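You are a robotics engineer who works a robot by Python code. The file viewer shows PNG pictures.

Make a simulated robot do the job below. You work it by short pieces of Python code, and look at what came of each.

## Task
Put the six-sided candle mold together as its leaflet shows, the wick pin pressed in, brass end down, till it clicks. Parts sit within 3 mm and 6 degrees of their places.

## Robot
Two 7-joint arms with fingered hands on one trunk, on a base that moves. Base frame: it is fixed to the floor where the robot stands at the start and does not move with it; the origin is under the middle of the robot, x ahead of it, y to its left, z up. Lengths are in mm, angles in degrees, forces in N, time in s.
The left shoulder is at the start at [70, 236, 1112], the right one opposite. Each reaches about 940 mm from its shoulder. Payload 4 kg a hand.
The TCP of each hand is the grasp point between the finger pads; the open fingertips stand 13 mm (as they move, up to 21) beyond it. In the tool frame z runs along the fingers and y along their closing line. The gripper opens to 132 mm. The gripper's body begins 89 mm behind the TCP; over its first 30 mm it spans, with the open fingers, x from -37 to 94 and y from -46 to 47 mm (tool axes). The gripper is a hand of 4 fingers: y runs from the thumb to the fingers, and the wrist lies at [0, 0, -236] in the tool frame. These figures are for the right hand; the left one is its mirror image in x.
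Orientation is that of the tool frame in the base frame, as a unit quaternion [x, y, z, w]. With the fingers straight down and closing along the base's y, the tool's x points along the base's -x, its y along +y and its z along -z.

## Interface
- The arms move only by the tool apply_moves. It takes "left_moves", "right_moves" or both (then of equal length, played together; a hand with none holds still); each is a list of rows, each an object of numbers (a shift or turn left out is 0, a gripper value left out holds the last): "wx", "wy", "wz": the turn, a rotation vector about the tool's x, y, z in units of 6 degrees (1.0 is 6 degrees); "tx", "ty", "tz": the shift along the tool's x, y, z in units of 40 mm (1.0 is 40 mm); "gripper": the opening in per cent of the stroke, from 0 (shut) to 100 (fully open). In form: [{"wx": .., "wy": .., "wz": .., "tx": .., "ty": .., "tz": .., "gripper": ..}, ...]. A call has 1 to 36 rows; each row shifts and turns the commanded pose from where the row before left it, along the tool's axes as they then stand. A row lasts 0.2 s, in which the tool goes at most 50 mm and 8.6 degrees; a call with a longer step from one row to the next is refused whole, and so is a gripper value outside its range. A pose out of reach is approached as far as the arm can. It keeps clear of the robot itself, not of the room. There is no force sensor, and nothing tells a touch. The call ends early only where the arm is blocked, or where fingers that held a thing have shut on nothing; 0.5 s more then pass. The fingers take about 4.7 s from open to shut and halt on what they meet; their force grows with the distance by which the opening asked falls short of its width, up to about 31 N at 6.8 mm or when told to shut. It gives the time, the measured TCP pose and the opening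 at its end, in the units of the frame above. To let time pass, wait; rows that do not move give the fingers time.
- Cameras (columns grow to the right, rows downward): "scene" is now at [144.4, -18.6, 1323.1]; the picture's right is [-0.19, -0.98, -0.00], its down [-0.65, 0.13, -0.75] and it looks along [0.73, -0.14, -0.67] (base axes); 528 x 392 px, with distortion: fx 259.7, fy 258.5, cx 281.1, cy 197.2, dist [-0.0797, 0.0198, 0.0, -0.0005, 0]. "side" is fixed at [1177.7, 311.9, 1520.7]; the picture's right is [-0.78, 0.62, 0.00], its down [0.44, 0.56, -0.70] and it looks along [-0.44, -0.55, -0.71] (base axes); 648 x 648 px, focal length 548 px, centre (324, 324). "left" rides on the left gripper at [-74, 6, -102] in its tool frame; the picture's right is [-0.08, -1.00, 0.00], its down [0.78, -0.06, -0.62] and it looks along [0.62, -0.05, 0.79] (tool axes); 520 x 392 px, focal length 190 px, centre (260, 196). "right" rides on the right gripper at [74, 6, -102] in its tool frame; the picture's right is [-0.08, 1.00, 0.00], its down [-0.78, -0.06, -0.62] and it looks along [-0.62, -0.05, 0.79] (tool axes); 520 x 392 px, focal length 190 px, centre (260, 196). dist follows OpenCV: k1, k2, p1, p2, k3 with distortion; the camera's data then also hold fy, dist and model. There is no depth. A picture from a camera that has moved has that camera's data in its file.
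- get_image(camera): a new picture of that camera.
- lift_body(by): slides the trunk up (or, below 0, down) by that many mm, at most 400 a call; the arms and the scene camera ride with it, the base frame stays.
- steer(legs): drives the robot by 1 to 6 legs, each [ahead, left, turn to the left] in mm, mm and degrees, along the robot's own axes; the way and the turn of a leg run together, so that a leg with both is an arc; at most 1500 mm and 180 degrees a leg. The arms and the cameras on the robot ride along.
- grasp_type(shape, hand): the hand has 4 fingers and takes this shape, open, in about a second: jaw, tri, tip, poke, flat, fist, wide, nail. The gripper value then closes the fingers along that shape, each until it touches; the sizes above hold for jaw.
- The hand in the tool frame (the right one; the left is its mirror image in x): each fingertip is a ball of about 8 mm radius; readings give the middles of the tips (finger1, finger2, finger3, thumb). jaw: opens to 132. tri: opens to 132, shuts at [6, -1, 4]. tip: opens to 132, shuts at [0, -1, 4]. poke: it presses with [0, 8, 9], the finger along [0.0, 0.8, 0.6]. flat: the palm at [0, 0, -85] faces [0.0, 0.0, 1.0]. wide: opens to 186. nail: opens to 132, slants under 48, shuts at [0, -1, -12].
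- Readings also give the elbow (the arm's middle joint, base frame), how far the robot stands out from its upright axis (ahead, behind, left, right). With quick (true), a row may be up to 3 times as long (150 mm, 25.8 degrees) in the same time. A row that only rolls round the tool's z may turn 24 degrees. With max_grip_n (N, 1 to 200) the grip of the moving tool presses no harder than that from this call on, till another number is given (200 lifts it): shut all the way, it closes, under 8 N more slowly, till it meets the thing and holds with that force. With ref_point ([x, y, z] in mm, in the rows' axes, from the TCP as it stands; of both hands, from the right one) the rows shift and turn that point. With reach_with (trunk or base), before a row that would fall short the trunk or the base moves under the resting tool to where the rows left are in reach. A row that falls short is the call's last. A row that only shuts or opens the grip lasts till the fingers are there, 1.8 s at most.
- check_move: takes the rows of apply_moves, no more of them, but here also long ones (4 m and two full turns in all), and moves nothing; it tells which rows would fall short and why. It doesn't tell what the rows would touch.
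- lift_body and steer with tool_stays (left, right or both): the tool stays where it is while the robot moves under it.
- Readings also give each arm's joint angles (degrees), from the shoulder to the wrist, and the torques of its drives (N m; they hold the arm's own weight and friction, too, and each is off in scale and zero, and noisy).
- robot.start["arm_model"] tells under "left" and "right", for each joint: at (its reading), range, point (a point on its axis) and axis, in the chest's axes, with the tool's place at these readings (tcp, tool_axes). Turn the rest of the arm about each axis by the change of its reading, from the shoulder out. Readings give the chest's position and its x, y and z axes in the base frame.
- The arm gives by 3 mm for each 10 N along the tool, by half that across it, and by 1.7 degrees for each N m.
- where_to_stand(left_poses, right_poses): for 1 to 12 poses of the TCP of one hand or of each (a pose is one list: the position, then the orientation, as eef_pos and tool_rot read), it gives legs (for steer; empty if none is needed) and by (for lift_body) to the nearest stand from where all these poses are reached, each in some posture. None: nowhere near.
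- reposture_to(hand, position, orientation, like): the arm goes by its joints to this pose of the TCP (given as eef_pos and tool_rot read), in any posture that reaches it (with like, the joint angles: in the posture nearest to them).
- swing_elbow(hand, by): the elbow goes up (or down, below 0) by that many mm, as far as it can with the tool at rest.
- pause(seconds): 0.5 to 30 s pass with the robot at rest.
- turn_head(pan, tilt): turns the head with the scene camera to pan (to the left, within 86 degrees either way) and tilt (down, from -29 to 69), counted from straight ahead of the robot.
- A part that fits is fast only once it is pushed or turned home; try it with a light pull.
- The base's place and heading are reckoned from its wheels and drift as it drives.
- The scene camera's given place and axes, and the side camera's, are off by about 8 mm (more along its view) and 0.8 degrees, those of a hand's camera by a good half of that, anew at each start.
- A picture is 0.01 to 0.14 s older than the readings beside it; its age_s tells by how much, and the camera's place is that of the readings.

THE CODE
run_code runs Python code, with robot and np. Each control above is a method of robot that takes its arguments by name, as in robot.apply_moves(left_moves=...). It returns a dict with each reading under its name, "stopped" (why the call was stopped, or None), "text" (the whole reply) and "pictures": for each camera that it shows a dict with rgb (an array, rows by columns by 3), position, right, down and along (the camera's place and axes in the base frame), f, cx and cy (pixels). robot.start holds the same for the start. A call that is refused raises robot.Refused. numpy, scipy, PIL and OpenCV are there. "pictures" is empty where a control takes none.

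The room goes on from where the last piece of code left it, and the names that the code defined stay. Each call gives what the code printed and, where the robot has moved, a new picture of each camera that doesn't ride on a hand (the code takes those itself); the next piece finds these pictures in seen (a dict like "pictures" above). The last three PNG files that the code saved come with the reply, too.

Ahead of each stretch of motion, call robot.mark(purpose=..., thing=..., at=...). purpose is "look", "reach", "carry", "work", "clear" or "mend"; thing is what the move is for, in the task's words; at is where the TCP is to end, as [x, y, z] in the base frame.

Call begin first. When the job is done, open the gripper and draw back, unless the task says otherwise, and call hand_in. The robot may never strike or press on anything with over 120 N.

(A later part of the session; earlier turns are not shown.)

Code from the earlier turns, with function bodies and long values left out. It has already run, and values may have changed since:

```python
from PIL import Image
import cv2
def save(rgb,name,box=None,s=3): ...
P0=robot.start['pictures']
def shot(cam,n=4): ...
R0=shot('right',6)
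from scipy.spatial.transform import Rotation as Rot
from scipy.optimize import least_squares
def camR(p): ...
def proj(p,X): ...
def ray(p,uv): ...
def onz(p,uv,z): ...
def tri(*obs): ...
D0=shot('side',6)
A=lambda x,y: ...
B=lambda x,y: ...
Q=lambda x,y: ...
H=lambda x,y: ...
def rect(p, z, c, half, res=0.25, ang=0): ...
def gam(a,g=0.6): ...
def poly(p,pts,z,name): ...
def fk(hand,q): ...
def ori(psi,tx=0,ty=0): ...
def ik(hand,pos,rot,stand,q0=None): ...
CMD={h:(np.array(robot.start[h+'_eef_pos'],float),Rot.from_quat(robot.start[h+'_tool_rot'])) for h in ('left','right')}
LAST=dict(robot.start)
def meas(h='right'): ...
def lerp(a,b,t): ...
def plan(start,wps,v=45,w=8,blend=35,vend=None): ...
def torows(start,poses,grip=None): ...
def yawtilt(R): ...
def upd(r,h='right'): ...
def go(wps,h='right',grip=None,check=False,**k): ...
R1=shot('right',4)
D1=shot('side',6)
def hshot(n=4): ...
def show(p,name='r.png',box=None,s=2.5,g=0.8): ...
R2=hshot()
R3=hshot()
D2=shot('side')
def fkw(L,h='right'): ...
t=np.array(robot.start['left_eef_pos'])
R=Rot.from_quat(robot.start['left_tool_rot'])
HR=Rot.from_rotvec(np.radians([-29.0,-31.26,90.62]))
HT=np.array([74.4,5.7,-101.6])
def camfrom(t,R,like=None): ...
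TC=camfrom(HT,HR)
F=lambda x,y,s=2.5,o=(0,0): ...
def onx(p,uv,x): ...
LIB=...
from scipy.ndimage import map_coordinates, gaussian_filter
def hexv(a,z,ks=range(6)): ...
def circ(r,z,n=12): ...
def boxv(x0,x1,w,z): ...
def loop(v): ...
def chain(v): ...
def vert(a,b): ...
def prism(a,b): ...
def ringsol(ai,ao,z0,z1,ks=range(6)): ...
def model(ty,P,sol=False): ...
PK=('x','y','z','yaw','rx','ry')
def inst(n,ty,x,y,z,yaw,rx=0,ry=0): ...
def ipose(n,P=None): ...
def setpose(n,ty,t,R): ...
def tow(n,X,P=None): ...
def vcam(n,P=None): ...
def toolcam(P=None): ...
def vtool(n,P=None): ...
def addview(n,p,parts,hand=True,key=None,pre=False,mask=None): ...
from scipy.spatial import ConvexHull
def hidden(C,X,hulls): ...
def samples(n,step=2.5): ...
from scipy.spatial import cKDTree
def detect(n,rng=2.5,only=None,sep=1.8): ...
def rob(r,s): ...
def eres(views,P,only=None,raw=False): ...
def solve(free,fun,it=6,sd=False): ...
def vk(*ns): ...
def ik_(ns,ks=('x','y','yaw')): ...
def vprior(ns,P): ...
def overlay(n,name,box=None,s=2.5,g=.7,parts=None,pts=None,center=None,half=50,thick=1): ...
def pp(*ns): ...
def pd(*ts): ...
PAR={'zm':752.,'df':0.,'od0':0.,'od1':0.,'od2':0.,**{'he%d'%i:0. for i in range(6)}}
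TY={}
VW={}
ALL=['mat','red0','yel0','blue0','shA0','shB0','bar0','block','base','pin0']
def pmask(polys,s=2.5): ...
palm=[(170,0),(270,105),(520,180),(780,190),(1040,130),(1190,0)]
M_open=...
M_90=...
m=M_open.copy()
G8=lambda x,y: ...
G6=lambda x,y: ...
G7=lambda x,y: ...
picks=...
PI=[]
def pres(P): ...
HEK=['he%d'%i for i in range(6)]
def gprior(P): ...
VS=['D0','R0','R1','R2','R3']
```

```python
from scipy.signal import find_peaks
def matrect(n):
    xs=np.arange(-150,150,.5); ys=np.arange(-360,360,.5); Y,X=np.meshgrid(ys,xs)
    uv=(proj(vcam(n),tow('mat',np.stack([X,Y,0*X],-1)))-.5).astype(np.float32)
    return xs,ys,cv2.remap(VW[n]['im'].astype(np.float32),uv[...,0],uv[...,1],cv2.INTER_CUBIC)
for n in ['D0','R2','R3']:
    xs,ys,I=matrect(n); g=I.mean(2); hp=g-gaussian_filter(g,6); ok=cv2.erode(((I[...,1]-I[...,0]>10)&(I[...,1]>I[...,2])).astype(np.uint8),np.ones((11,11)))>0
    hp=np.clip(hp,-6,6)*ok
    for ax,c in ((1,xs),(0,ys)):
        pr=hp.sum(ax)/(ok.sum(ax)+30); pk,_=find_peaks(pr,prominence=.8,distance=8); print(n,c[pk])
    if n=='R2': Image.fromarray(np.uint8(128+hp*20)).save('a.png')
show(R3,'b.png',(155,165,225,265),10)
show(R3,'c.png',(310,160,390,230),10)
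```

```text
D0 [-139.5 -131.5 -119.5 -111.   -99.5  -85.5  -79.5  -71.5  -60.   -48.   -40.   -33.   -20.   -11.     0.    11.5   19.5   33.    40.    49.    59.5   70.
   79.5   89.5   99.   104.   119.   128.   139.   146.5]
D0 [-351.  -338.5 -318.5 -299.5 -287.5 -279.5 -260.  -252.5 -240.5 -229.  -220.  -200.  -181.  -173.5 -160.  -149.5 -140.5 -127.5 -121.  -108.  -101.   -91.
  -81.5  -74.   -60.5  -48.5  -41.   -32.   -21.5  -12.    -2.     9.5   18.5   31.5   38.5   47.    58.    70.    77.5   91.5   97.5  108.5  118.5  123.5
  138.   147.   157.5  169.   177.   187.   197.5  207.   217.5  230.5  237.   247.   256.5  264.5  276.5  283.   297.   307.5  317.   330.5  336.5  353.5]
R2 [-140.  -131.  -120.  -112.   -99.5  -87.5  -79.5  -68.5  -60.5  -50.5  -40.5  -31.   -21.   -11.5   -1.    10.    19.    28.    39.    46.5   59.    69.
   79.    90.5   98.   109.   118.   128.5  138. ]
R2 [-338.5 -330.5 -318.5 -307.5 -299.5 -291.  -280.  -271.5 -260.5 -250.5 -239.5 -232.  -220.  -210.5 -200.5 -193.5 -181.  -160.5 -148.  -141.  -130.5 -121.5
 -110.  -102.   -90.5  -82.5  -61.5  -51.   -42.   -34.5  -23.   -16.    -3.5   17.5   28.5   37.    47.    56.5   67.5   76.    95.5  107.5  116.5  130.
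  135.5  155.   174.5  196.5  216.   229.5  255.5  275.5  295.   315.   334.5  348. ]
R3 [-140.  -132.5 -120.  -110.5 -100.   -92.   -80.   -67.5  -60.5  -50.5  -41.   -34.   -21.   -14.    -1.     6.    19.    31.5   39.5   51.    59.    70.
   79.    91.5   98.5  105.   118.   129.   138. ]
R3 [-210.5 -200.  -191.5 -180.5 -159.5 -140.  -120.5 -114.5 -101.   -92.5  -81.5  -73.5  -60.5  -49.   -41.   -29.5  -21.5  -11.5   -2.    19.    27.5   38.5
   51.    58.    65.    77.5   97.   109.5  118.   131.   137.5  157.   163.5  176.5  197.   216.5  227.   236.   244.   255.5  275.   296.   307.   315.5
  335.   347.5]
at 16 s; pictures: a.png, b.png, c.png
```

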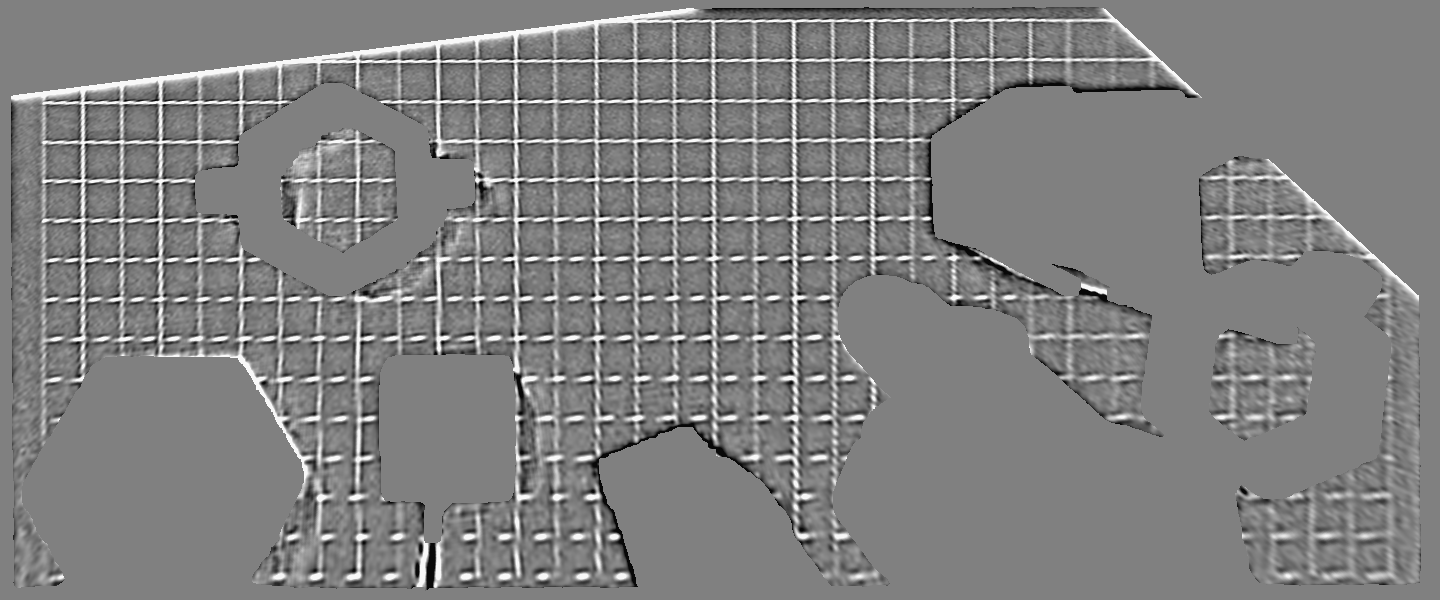

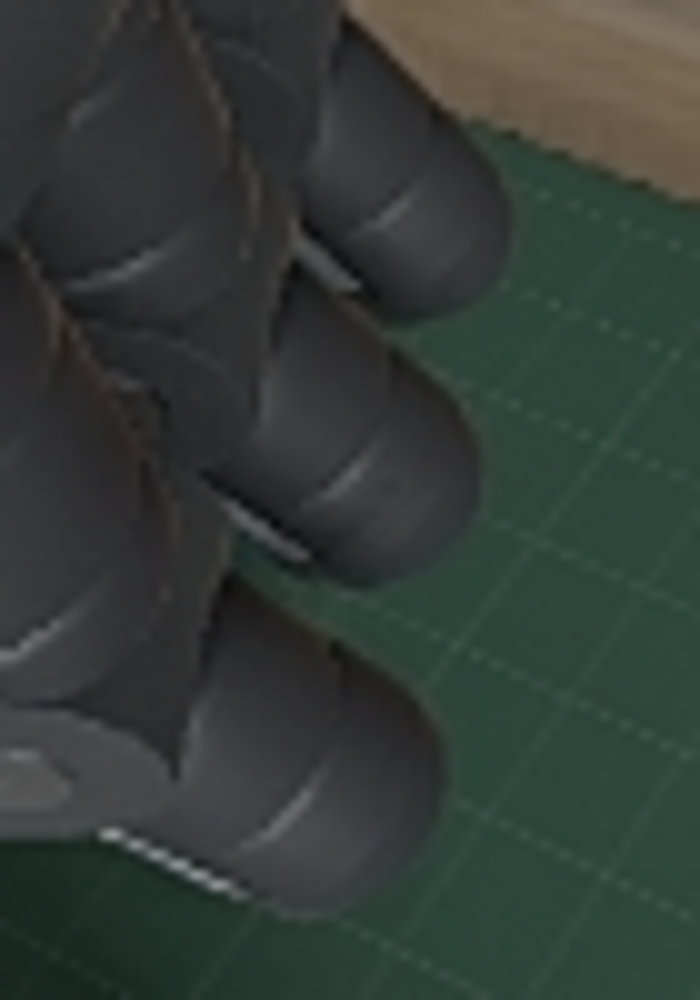

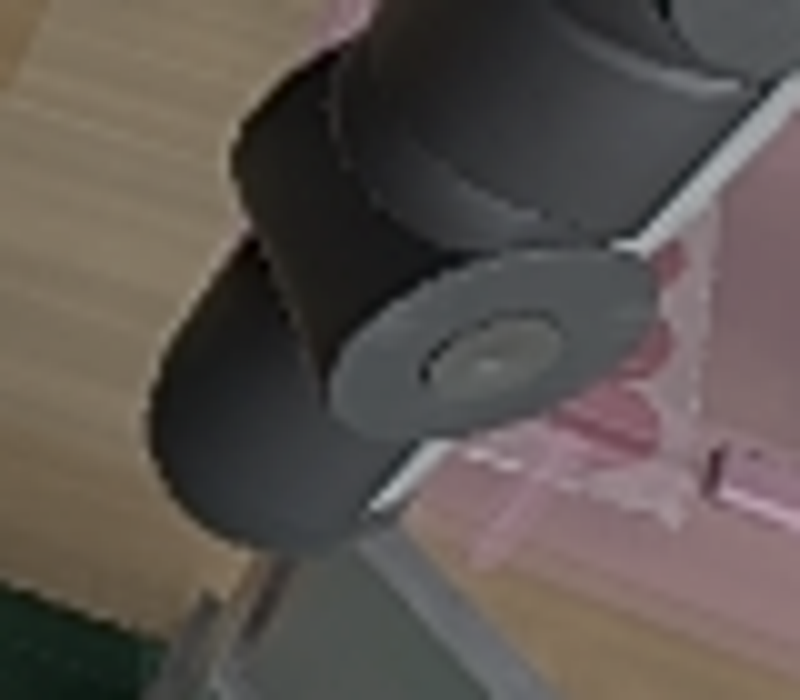

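```python
PAR.update({'mat.sx':19.85,'mat.sy':19.82,'mat.ox':-.7,'mat.oy':-1.8,'rf':8.,'rt':9.})
Fb=lambda x,y:F(x,y,10,(155,165));Fc=lambda x,y:F(x,y,10,(310,160))
TIPS=[((22.9,51.9,6.2),'rf',[Fb(*q) for q in [(410,690),(447,770),(430,850),(380,900),(310,919)]]),
((0,51.9,6.2),'rf',[Fb(*q) for q in [(450,395),(483,475),(465,540),(420,577),(365,589)]]),
((-22.9,51.9,6.2),'rf',[Fb(*q) for q in [(485,140),(516,215),(500,275),(460,312),(405,325)]]),
((0,-53.7,3.8),'rt',[Fc(*q) for q in [(165,350),(145,425),(170,495),(220,538),(290,553)]]),
((0,-75.6,3.8),'rt',[G8(*q) for q in [(803,240),(820,295),(865,333),(920,346)]])]
def tres(P):
    c=toolcam(P); return np.array([np.linalg.norm(np.cross(ray(c,q),np.array(t)-c['position']))-P[k] for t,k,qs in TIPS for q in qs])
import time
DIMS=[k for k in PAR if '.' in k and k not in('mat.L','mat.w','mat.ox','mat.oy','pin.r','pin.L')]
PAR['pin0:x'],PAR['pin0:y']=PAR['block:x'],PAR['block:y']
for it,rng in enumerate([3,2.5,2,1.5]):
    t0=time.time()
    for n in VS: detect(n,rng)
    solve(vk(*VS)+HEK+['zm','od0','od1','od2','rf','rt']+DIMS+ik_(ALL[:-1]),lambda P:np.r_[eres(VS,P),tres(P)/.6,vprior(VS,P),gprior(P)],5)
    print(time.time()-t0,[(n,len(eres([n],PAR,raw=True)),np.median(np.abs(eres([n],PAR,raw=True))).round(2)) for n in VS])
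def rep():
    print({k:round(float(PAR[k]),2) for k in HEK+['zm','od0','od1','od2','rf','rt','df']})
    for n in VS: print(n,np.array([PAR[k] for k in vk(n)]))
    pp(*TY);pd('mat','sh','base','yel','blue','red','block','bar','pin')
rep();print(tres(PAR))
overlay('R2','a.png',(255,170,415,380),5);overlay('R3','b.png',(15,195,440,392),3.5);overlay('D0','c.png',(200,250,500,530),4)
```

```text
4.254073619842529 [('D0', 1561, np.float64(0.13)), ('R0', 651, np.float64(0.13)), ('R1', 349, np.float64(0.17)), ('R2', 1839, np.float64(0.17)), ('R3', 2071, np.float64(0.14))]
4.089632749557495 [('D0', 1580, np.float64(0.13)), ('R0', 649, np.float64(0.13)), ('R1', 350, np.float64(0.16)), ('R2', 1913, np.float64(0.16)), ('R3', 2124, np.float64(0.13))]
4.0110132694244385 [('D0', 1582, np.float64(0.13)), ('R0', 647, np.float64(0.13)), ('R1', 351, np.float64(0.17)), ('R2', 1915, np.float64(0.15)), ('R3', 2115, np.float64(0.13))]
4.072821378707886 [('D0', 1585, np.float64(0.13)), ('R0', 644, np.float64(0.13)), ('R1', 353, np.float64(0.17)), ('R2', 1914, np.float64(0.15)), ('R3', 2114, np.float64(0.13))]
{'he0': 0.98, 'he1': 4.86, 'he2': -2.46, 'he3': 0.41, 'he4': 0.14, 'he5': 0.05, 'zm': 746.51, 'od0': -0.91, 'od1': -0.13, 'od2': 0.02, 'rf': 8.4, 'rt': 10.55, 'df': 0.0}
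D0 [ 2.04  3.09  2.22 -0.26 -0.39  0.05]
R0 [ 0.3  -0.12 -0.07 -0.02  0.07 -0.05]
R1 [-0.32  0.12 -0.15  0.03 -0.01  0.11]
R2 [ 0.2  -0.41 -0.3  -0.15  0.    0.06]
R3 [-0.19  0.39  0.49  0.01 -0.07 -0.09]
red0 [ 871.65 -126.81    0.     -4.78    0.      0.  ]
yel0 [ 658.85 -373.26    0.     79.81    0.      0.  ]
blue0 [846.8   53.29   0.   130.66   0.     0.  ]
shA0 [ 859.53 -244.79    0.    129.47    0.      0.  ]
shB0 [ 730.19  -40.06    0.   -100.38    0.      0.  ]
bar0 [734.77  97.37   0.    71.93   0.     0.  ]
block [ 785.32 -344.93    0.    -12.06    0.      0.  ]
base [ 782.17 -484.95    0.    -11.98    0.      0.  ]
mat [ 755.75 -198.7     0.    -12.01    0.      0.  ]
pin0 [ 786.67 -346.75    2.      0.      0.      0.  ]
mat {'L': 147.29, 'w': 356.59, 'sx': 20.01, 'sy': 20.01, 'ox': -0.7, 'oy': -1.8}
sh {'ai': 29.97, 'a1': 40.03, 'a2': 37.09, 'a3': 34.17, 'h1': 29.74, 'h2': 74.95, 'h3': 104.87, 'c': 1.38}
base {'a': 55.24, 'h': 12.26, 'ai': 40.54, 'ao': 52.62, 'h2': 19.71, 'r': 6.62, 'h3': 24.33}
yel {'ai': 34.88, 'ao': 42.11, 'h': 13.65, 'L': 63.71, 'w': 6.76}
blue {'ai': 37.95, 'ao': 45.03, 'h': 13.56, 'L': 66.62, 'w': 6.57}
red {'a': 29.23, 'h': 11.37, 'ai': 7.25}
block {'L': 28.06, 'w': 28.02, 'h': 15.4}
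bar {'L': 45.7, 'w': 8.97, 'h': 12.07, 'r': 3.52}
pin {'r': 2.5, 'L': 135.0}
[-0.29  0.06  0.4   0.28 -0.24 -0.43 -0.05  0.32  0.14 -0.25  0.35  0.1   0.02 -0.1  -0.32 -0.    0.58  0.73  0.51 -0.23 -0.69 -0.31 -0.21 -0.39]
at 16 s; pictures: a.png, b.png, c.png
```

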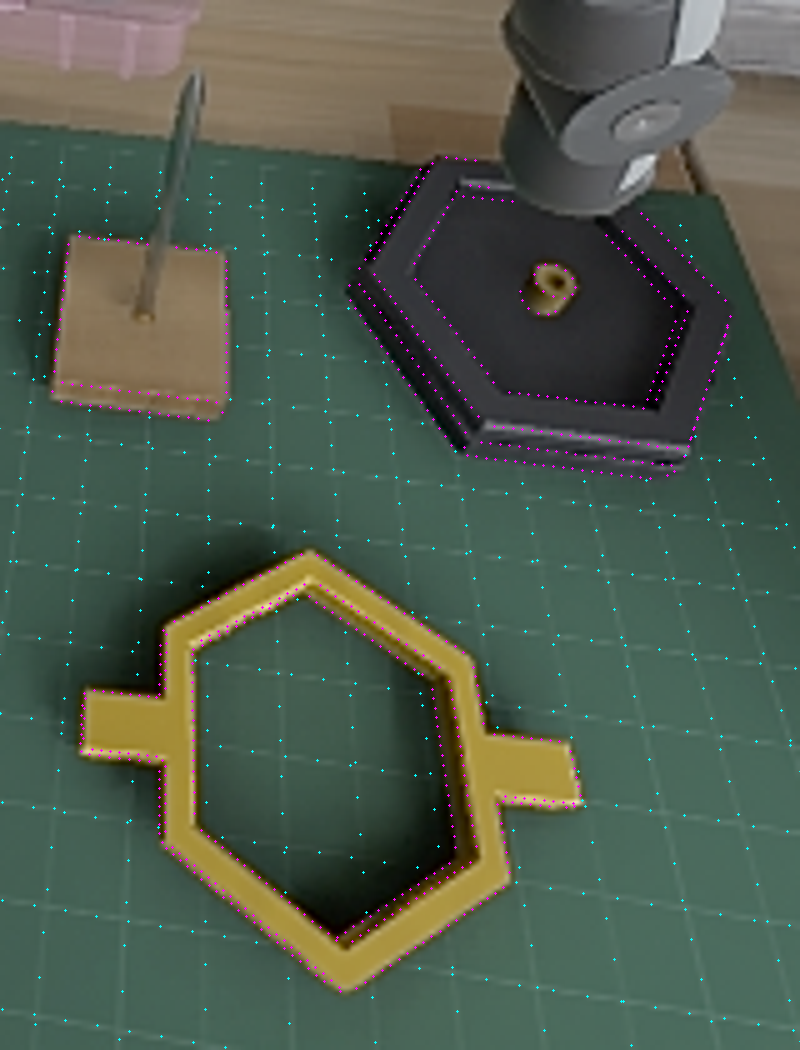

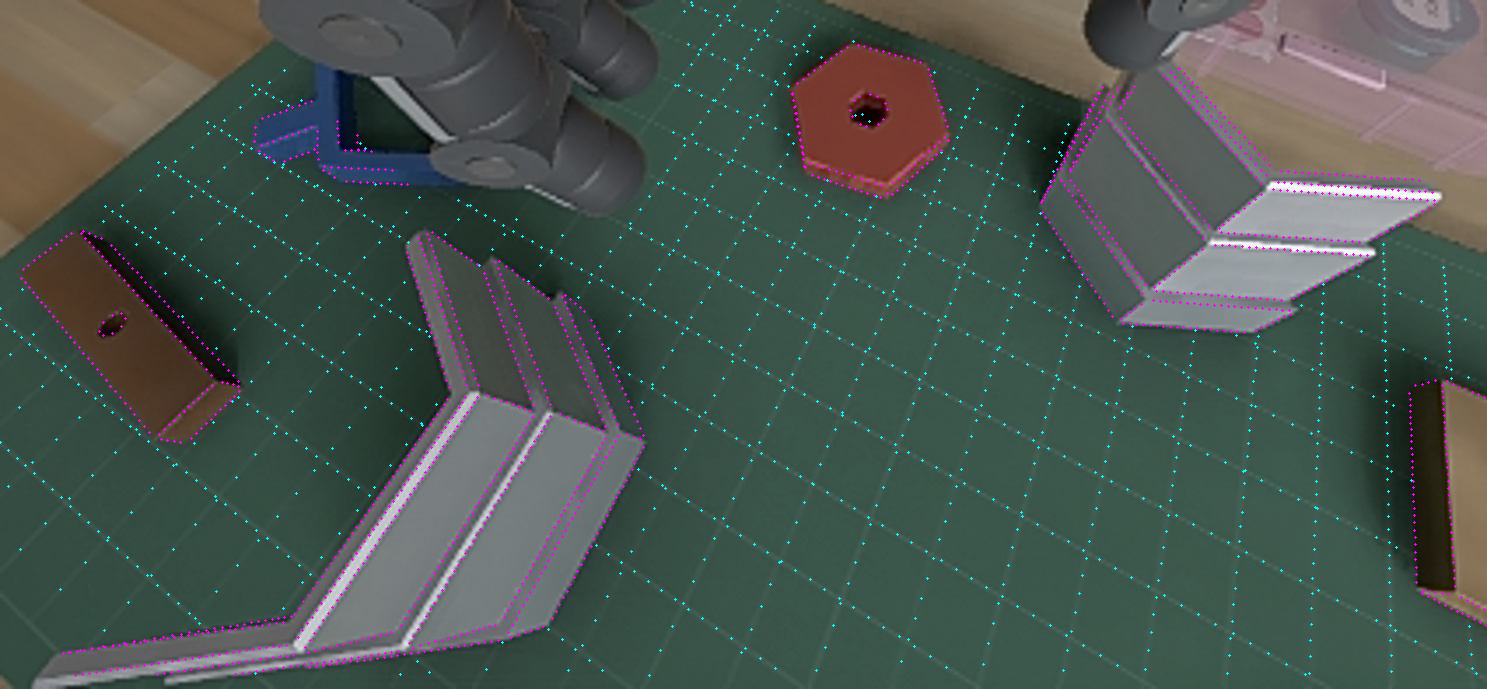

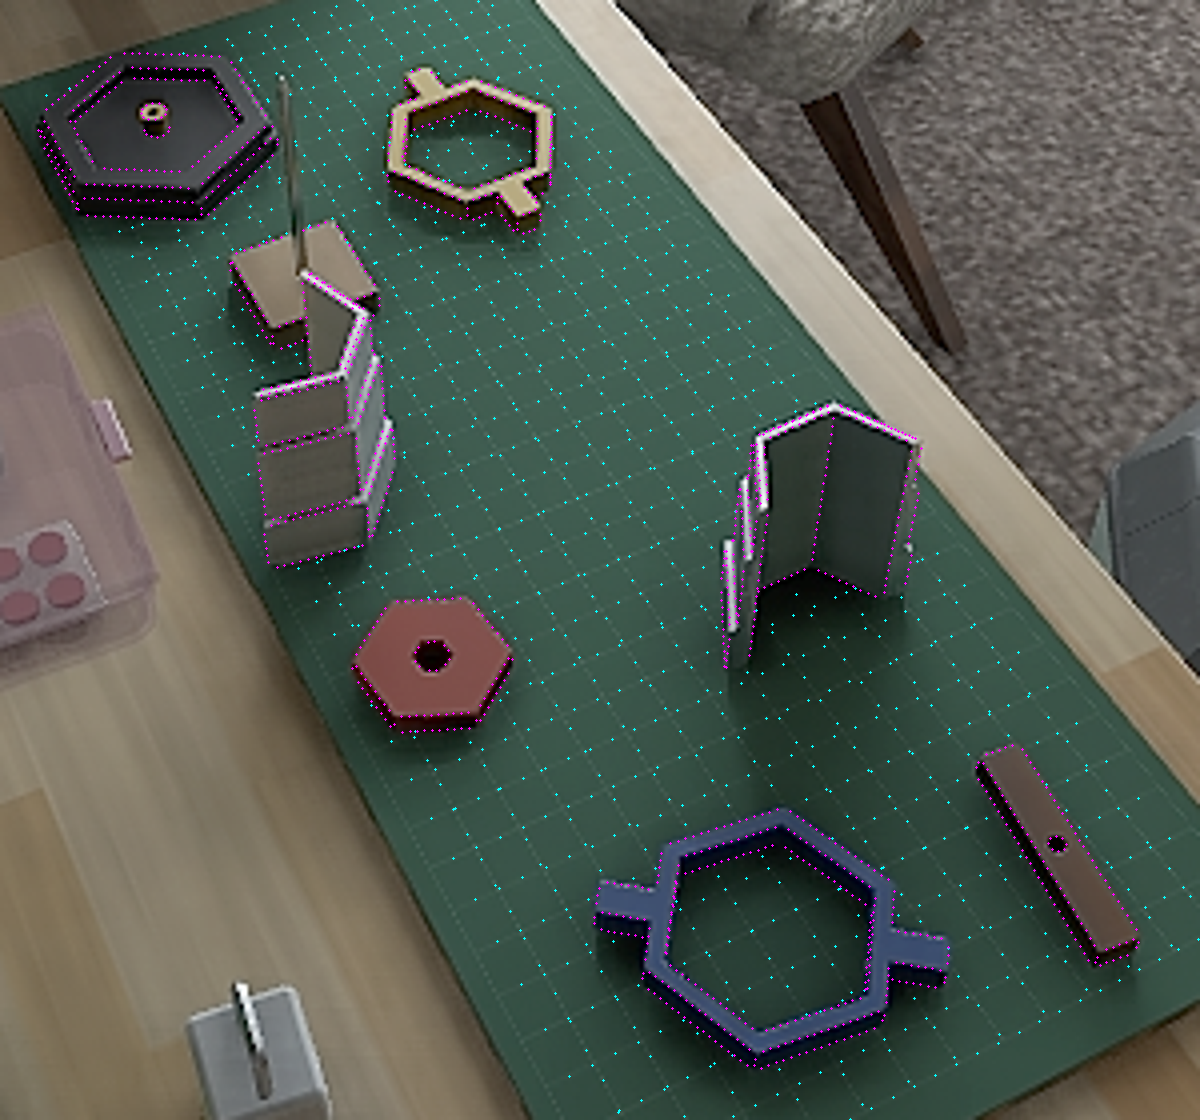

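```python
def twolink(B,D,l1,l2,sg):
    d=D-B; L=np.linalg.norm(d); L=min(L,l1+l2-.01); u=d/np.linalg.norm(d); a=(l1*l1-l2*l2+L*L)/(2*L); return B+a*u+sg*np.sqrt(max(0,l1*l1-a*a))*np.array([0,u[2],-u[1]])
FB=[np.array([0,38,-95.]),np.array([0,-36,-88.])]
def skeleton(tips):
    S=[]
    for i,t in enumerate(np.array(tips,float)):
        th=i==3; sg=-1 if th else 1; Bq=FB[th]+[t[0],0,0]
        if abs(t[1])>90: pts=[Bq,Bq*.6+t*.4,Bq*.25+t*.75,t]
        else:
            Dq=t+[0,sg*2,-22]; pts=[Bq,twolink(Bq,Dq,45,33,sg),Dq,t]
        rs=[17,14,11,9.5] if th else [16,13,10,8.5]
        for j in range(3):
            for a in np.linspace(0,1,7): S.append(np.r_[pts[j]*(1-a)+pts[j+1]*a,rs[j]*(1-a)+rs[j+1]*a])
    return np.array(S)
def automask(tips):
    m=pmask([palm]); c=toolcam(); u=Rot.random(60,random_state=1).apply([0,0,1.])
    for s in skeleton(tips):
        X=s[:3]+u*s[3]; X=X[(X-c['position'])@c['along']>8]
        if len(X)>3: cv2.fillConvexPoly(m,cv2.convexHull(np.int32(proj(c,X))),1)
    return cv2.dilate(m,np.ones((7,7),np.uint8))
STATIC=list(ALL)
def locate(n,held=(),rngs=(3,2,1.5),setcmd=True):
    p=hshot(); addview(n,p,STATIC+list(held),mask=automask(p['tips'])); VW[n]['cmd']=CMD['right']
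    for rng in rngs:
        detect(n,rng); solve(vk(n),lambda P:np.r_[eres([n],P,only=STATIC),vprior([n],P)],6)
    t,R=vtool(n); e=eres([n],PAR,only=STATIC,raw=True)
    print(n,'true',t,yawtilt(R),'true-cmd',t-CMD['right'][0],np.degrees((R*CMD['right'][1].inv()).as_rotvec()),'corr',np.array([PAR[k] for k in vk(n)]),len(e),np.median(np.abs(e)).round(2))
    if n not in VS: VS.append(n)
    if setcmd: CMD['right']=(t,R)
    return t,R
CMD['right']=vtool('R3'); print(CMD['right'][0],yawtilt(CMD['right'][1]))
c=ipose('red0')[0]; psi=PAR['red0:yaw']+30
r=go([(c+[-8,4,85],ori(psi)),(c+[0,0,42],ori(psi))],grip=72,v=30)
locate('R4'); overlay('R4','a.png')
```

```text
[ 815.69 -138.33  893.7 ] [17.89  0.09 -0.22]
t 17.4 stopped None right pos [ 871.1 -127.8  788.9] yaw/tilt [25.54  0.06  0.25] err [-0.55 -0.99  0.39] [-0.16  0.2   0.32] gap 71.3
  q [97.5, 17.4, -125.3, 70.5, -60.7, 17.4, 30.0] tq [26.03, 0.11, 6.71, -3.67, 0.01, 0.02, -0.05] elbow [652.8, -274.8, 1227.0] chest [248.3, 40.2, 1199.2]
  tips [[22.3, 42.8, 5.6], [0.1, 43.5, 5.7], [-23.2, 44.0, 5.8], [-0.2, -45.1, 3.8]]
R4 true [ 870.91 -128.48  788.87] [25.42  0.08  0.42] true-cmd [-0.74 -1.67  0.37] [-0.25  0.34  0.2 ] corr [-0.82  0.69  1.4  -0.01 -0.02 -0.05] 1733 0.16
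at 17 s; pictures: scene, side, a.png
```

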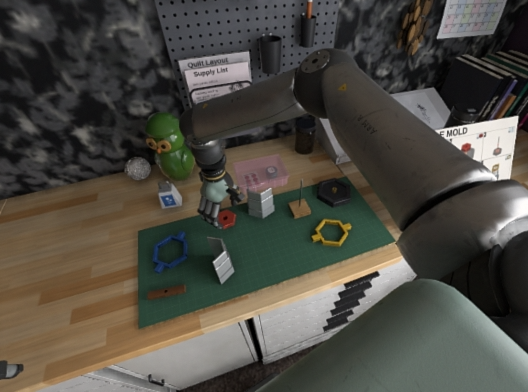

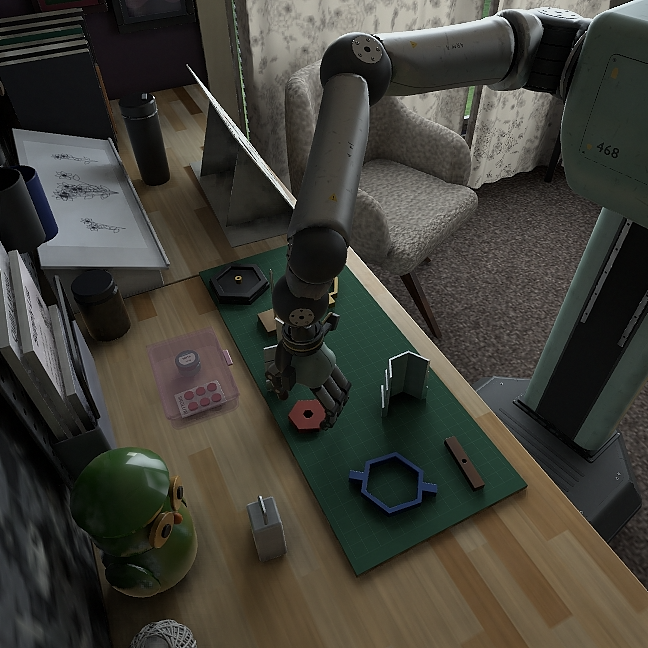

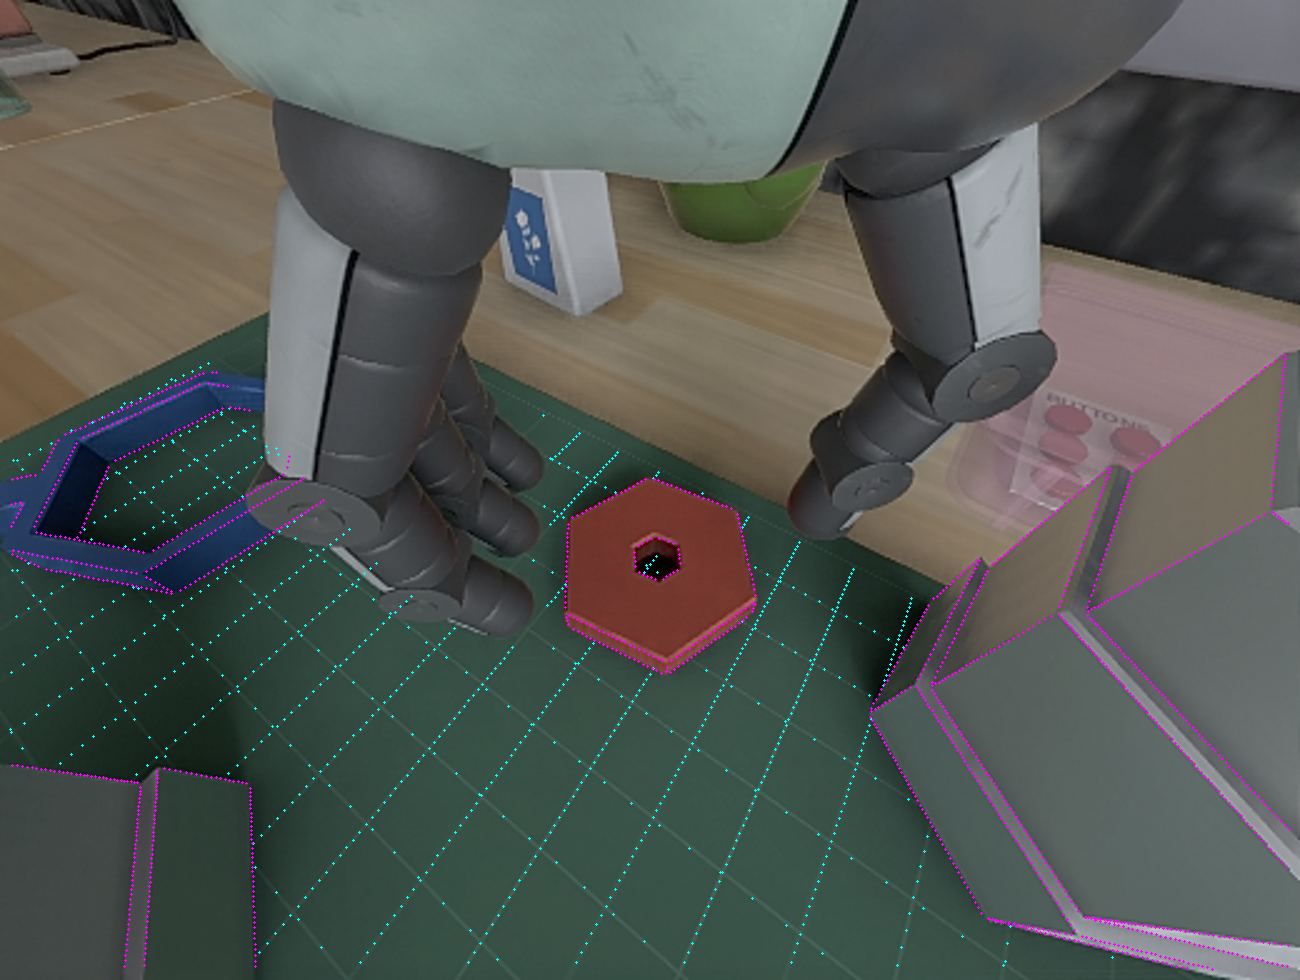

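```python
tc=toolcam()
for n,q,x in [('f pip',(300,510),34),('f pip',(293,512),34),('f pip',(316,515),34),('f dip',(336,603),32),('f dip',(391,603),32),('f dip',(422,604),32),('t pip',(980,388),12),('t pip',(1005,374),12),('t pip',(994,378),12),('t dip',(961,484),10),('t dip',(899,487),10),('t dip',(871,487),10)]:
    print(n,onx(tc,F(*q),x))
print('bases',onx(tc,F(385,160),23),onx(tc,F(935,150),0))
print(skeleton(VW['R4']['p']['tips'])[[0,7,14,20,63,70,77,83]])
D4=shot('side');addview('D4',D4,STATIC,hand=False,key='D');addview('D2',D2,STATIC,hand=False,key='D');addview('D1',D1,STATIC,hand=False,key='D')
def ballring(c,X,r,n=24):
    d=X-c['position']; d/=np.linalg.norm(d); a=np.cross(d,[.3,.2,1]);a/=np.linalg.norm(a);b=np.cross(d,a); an=np.arange(n)*2*np.pi/n
    return X+r*(np.cos(an)[:,None]*a+np.sin(an)[:,None]*b)
def tippts(hv,v):
    t,R=vtool(hv); return np.concatenate([ballring(vcam(v),R.apply(q)+t,r) for q,r in zip(VW[hv]['p']['tips'],[PAR['rf']]*3+[PAR['rt']])])
def mosaic(names,out,nx=None):
    ims=[Image.open(n) for n in names]; nx=nx or len(ims); w=max(i.width for i in ims);h=max(i.height for i in ims); M=Image.new('RGB',(w*nx,h*int(np.ceil(len(ims)/nx))))
    for k,i in enumerate(ims): M.paste(i,(k%nx*w,k//nx*h))
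    M.save(out)
for hv,v,b in [('R2','D1',(275,190,375,280)),('R3','D2',(285,290,385,380))]:
    overlay(v,'/tmp/'+v+'.png',b,8,parts=[],pts=tippts(hv,v))
mosaic(['/tmp/D1.png','/tmp/D2.png'],'a.png')
overlay('R4','b.png',(160,165,360,265),8,parts=[],pts=tippts('R4','R4'))
overlay('R2','c.png',(120,165,400,265),6,parts=[],pts=tippts('R2','R2'))
```

```text
f pip [ 34.    54.95 -51.  ]
f pip [ 34.    56.07 -50.65]
f pip [ 34.    53.55 -49.66]
f dip [ 32.    66.84 -18.92]
f dip [ 32.    57.24 -17.33]
f dip [ 32.    51.83 -15.98]
t pip [ 12.   -55.57 -47.37]
t pip [ 12.   -58.48 -50.39]
t pip [ 12.   -56.91 -49.58]
t dip [ 10.   -70.34 -15.36]
t dip [ 10.   -54.8  -15.64]
t dip [ 10.   -47.66 -16.3 ]
bases [ 23.    30.71 -88.27] [  0.   -35.75 -81.2 ]
[[ 22.3   38.   -95.    16.  ]
 [ 22.3   42.49 -50.22  13.  ]
 [ 22.3   44.8  -16.4   10.  ]
 [ 22.3   42.8    5.6    8.5 ]
 [ -0.2  -36.   -88.    17.  ]
 [ -0.2  -58.65 -49.11  14.  ]
 [ -0.2  -47.1  -18.2   11.  ]
 [ -0.2  -45.1    3.8    9.5 ]]
at 17 s; pictures: a.png, b.png, c.png
```

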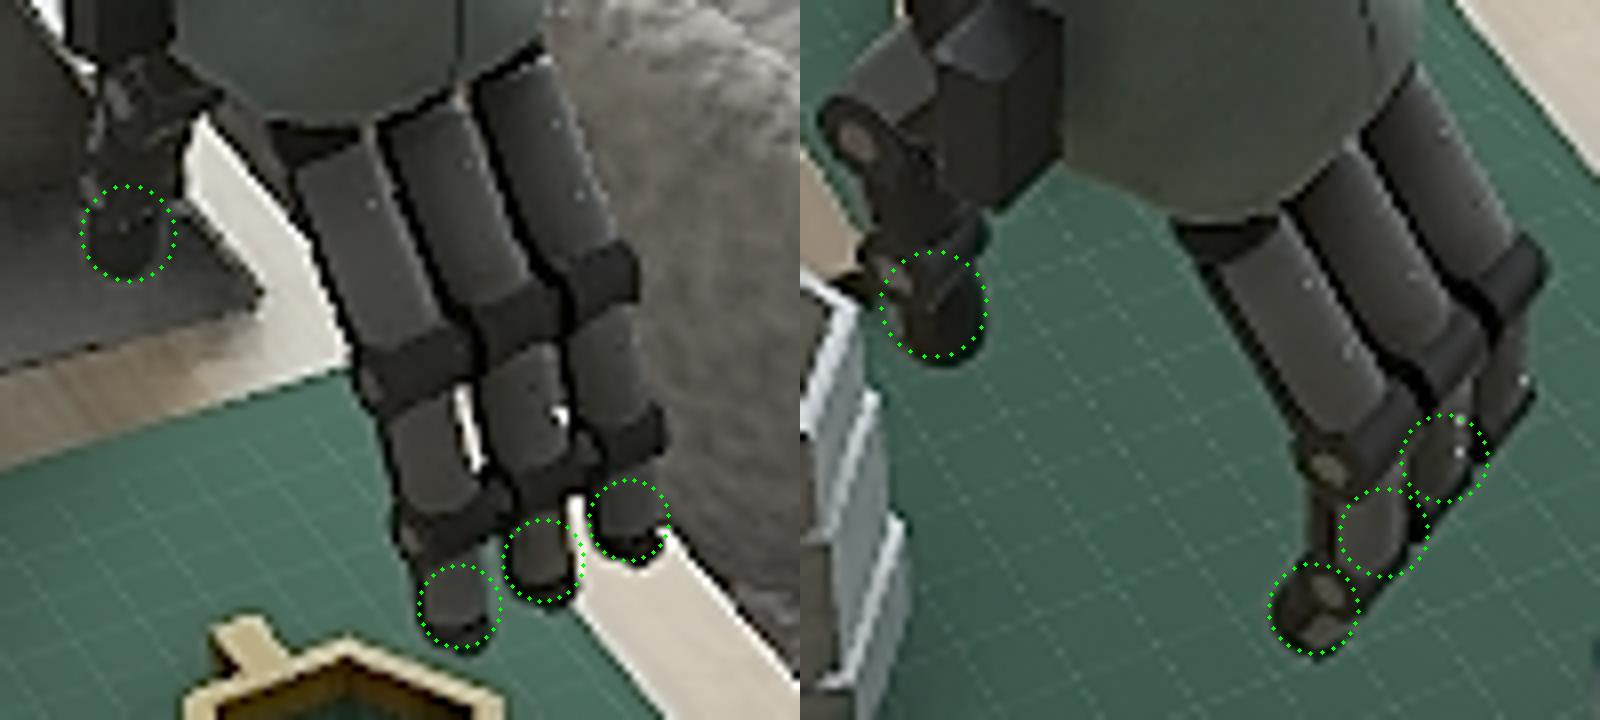

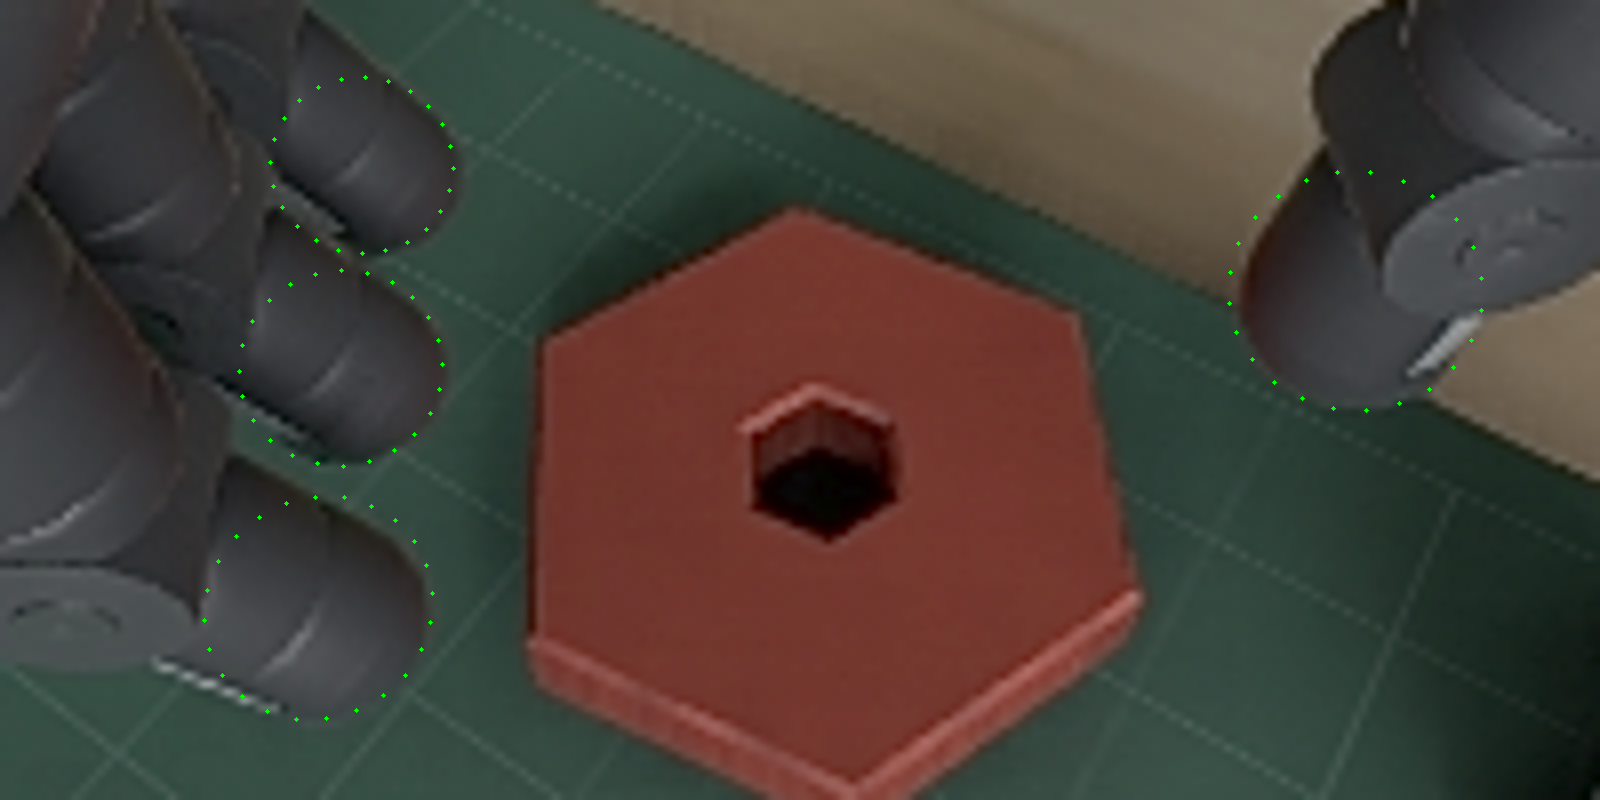

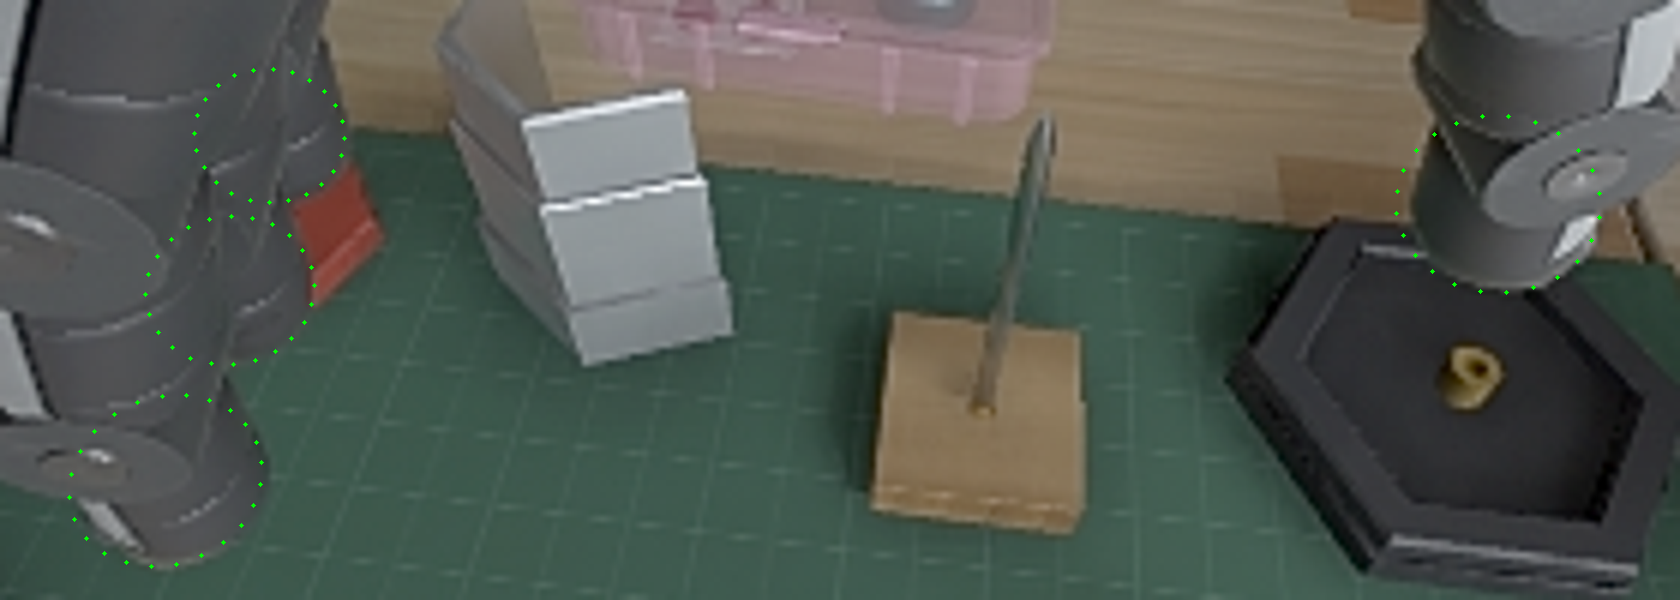

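```python
LIB=LIB.replace("E=prism(hexv(a,0),hexv(a,h))+[loop(hexv(ai,h))]","c=P['red.c']; E=prism(hexv(a,0),hexv(a,h-c))+[loop(hexv(ai,h-c)),loop(hexv(a-c,h))]")
exec(LIB); PAR['red.c']=1.;PAR['red.h']=12.
FB[0]=np.array([0,32,-89.]);FB[1]=np.array([0,-36,-88.])
PAR.update({'mat.sx':20.,'mat.sy':20.,'rf':8.,'rt':9.4})
Fd=lambda x,y:F(x,y,8,(160,165));Fe=lambda x,y:F(x,y,6,(120,165))
TIPS=TIPS[:4]+[((22.9,43.5,5.7),'rf',[Fd(*q) for q in [(400,545),(431,610),(400,690),(325,720)]]),((0,43.5,5.7),'rf',[Fd(*q) for q in [(415,298),(447,370),(415,440),(350,465)]]),((-22.9,43.5,5.7),'rf',[Fd(*q) for q in [(435,112),(461,175),(435,230),(375,255)]]),((0,-45.2,3.8),'rt',[Fd(*q) for q in [(1238,305),(1275,380),(1350,409)]]),
((22.9,73.8,5.2),'rf',[Fe(*q) for q in [(269,470),(245,535),(170,570)]]),((0,-75.6,3.8),'rt',[Fe(*q) for q in [(1440,270),(1500,290)]])]
Sa=lambda x,y:(275+x/8,190+y/8);Sb=lambda x,y:(285+(x-800)/8,290+y/8)
STIPS=[('R2',(-22.9,73.8,5.2),'rf',[Sa(425,630),Sa(462,656),Sa(497,625)]),('R2',(0,73.8,5.2),'rf',[Sa(512,590),Sa(548,610),Sa(582,580)]),('R2',(22.9,73.8,5.2),'rf',[Sa(598,545),Sa(635,567),Sa(664,545)]),
('R3',(-22.9,51.9,6.2),'rf',[Sb(1270,615),Sb(1285,648),Sb(1315,659),Sb(1348,642)]),('R3',(0,-53.7,3.8),'rt',[Sb(900,335),Sb(942,368),Sb(980,348),Sb(989,315)])]
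def sres(P):
    c=vcam('D0',P); o=[]
    for hv,t,k,qs in STIPS:
        tt,R=vtool(hv,P); X=R.apply(t)+tt
        o+=[np.linalg.norm(np.cross(ray(c,q),X-c['position']))-P[k] for q in qs]
    return np.array(o)
DIMS=[k for k in DIMS if not k.startswith('mat')]
for it,rng in enumerate([2,1.5]):
    for n in VS: detect(n,rng)
    solve(vk(*VS)+HEK+['zm','od0','od1','od2']+DIMS+ik_(ALL[:-1]),lambda P:np.r_[eres(VS,P),tres(P)/.5,sres(P)/1.,vprior(VS,P),gprior(P)],6)
rep();print(tres(PAR),sres(PAR))
for n in VS[1:]: t,R=vtool(n); print(n,t,yawtilt(R))
```

```text
{'he0': 1.83, 'he1': 4.89, 'he2': -4.8, 'he3': 0.46, 'he4': 0.14, 'he5': 0.03, 'zm': 748.44, 'od0': 0.21, 'od1': -0.73, 'od2': 0.01, 'rf': 8.0, 'rt': 9.4, 'df': 0.0}
D0 [ 2.26  2.62  3.58 -0.25 -0.32  0.07]
R0 [-0.07 -0.   -0.25  0.05  0.09 -0.07]
R1 [ 0.08 -0.02  0.26  0.05  0.    0.06]
R2 [ 0.41 -0.85 -0.89 -0.09 -0.06  0.07]
R3 [ 0.08  0.35  0.01  0.05 -0.09 -0.1 ]
R4 [-0.5   0.49  0.85  0.1  -0.02 -0.04]
red0 [ 871.45 -126.96    0.     -4.76    0.      0.  ]
yel0 [ 658.54 -373.61    0.     79.83    0.      0.  ]
blue0 [846.36  53.04   0.   130.88   0.     0.  ]
shA0 [ 859.19 -245.22    0.    129.6     0.      0.  ]
shB0 [ 729.64  -40.28    0.   -100.33    0.      0.  ]
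bar0 [734.25  96.93   0.    71.95   0.     0.  ]
block [ 784.93 -345.25    0.    -12.06    0.      0.  ]
base [ 781.88 -485.57    0.    -12.      0.      0.  ]
mat [ 755.35 -199.05    0.    -11.98    0.      0.  ]
pin0 [ 786.67 -346.75    2.      0.      0.      0.  ]
mat {'L': 147.29, 'w': 356.59, 'sx': 20.0, 'sy': 20.0, 'ox': -0.7, 'oy': -1.8}
sh {'ai': 29.97, 'a1': 40.1, 'a2': 37.08, 'a3': 34.16, 'h1': 29.48, 'h2': 74.71, 'h3': 104.6, 'c': 1.36}
base {'a': 55.37, 'h': 12.17, 'ai': 40.51, 'ao': 53.46, 'h2': 19.01, 'r': 6.64, 'h3': 24.08}
yel {'ai': 34.87, 'ao': 42.08, 'h': 13.68, 'L': 63.67, 'w': 6.75}
blue {'ai': 38.46, 'ao': 44.96, 'h': 13.81, 'L': 66.56, 'w': 6.54}
red {'a': 29.42, 'h': 12.27, 'ai': 7.01, 'c': 1.0}
block {'L': 28.06, 'w': 28.02, 'h': 15.37}
bar {'L': 45.68, 'w': 8.96, 'h': 12.08, 'r': 3.51}
pin {'r': 2.5, 'L': 135.0}
[-0.17 -0.12  0.24  0.31  0.1  -0.03 -0.22 -0.01 -0.11 -0.27  1.06  0.06 -0.42 -0.61 -0.62  0.71  0.79  0.75  0.63  0.23  0.08  0.53  0.56 -0.18  0.61  0.34
  0.19 -0.01  0.53  0.24 -0.22 -0.32 -0.31 -0.1   0.27  0.2   0.55  0.68 -0.17  0.17] [-0.59  0.18  0.17 -0.42 -0.19  0.05 -0.94 -0.05  0.23  1.16  0.39 -0.38 -0.91 -1.82  1.36  2.22  2.  ]
R0 [ 439.9  -280.13  996.97] [-0.05 -0.1   0.27]
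R1 [ 462.03 -728.08  924.88] [-27.7    0.06 -25.03]
R2 [ 714.98 -301.26  950.63] [-0.26  0.04 -0.16]
R3 [ 816.   -138.3   893.25] [17.88  0.06 -0.26]
R4 [ 871.23 -128.45  788.37] [25.42 -0.03  0.37]
at 17 s; pictures: none, as the robot has not moved
```

```python
CMD['right']=vtool('R4')
def grip(mm,n=1,force=None):
    k={} if force is None else dict(max_grip_n=force)
    r=robot.apply_moves(right_moves=[dict(gripper=float(mm/1.32))]*n,**k); upd(r); return r
c=ipose('red0')[0]; psi=PAR['red0:yaw']+30
r=go([(c+[0,0,14.7],ori(psi))],v=15)
locate('R5'); overlay('R5','a.png')
t,R=vtool('R5'); print('red in tool',R.inv().apply(c-t))
```

```text
t 18.6 stopped None right pos [ 871.8 -126.4  764.3] yaw/tilt [25.54  0.16 -0.2 ] err [0.35 0.56 1.16] [-0.06 -0.25  0.3 ] gap 72.0
  q [94.7, 16.8, -125.5, 69.0, -58.7, 15.5, 29.9] tq [25.99, 0.7, 6.71, -2.79, 0.05, -0.13, 0.07] elbow [653.2, -275.5, 1205.9] chest [248.5, 40.2, 1199.2]
  tips [[22.3, 43.7, 5.0], [0.4, 43.6, 4.9], [-22.3, 43.9, 5.4], [-0.1, -45.7, 4.4]]
R5 true [ 871.42 -126.58  762.76] [25.41  0.06 -0.23] true-cmd [-0.03  0.37 -0.38] [ 0.04 -0.23  0.17] corr [-0.24 -1.64 -0.74  0.04  0.04 -0.04] 1417 0.16
red in tool [ 0.19 -0.34 14.32]
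at 19 s; pictures: scene, side, a.png
```

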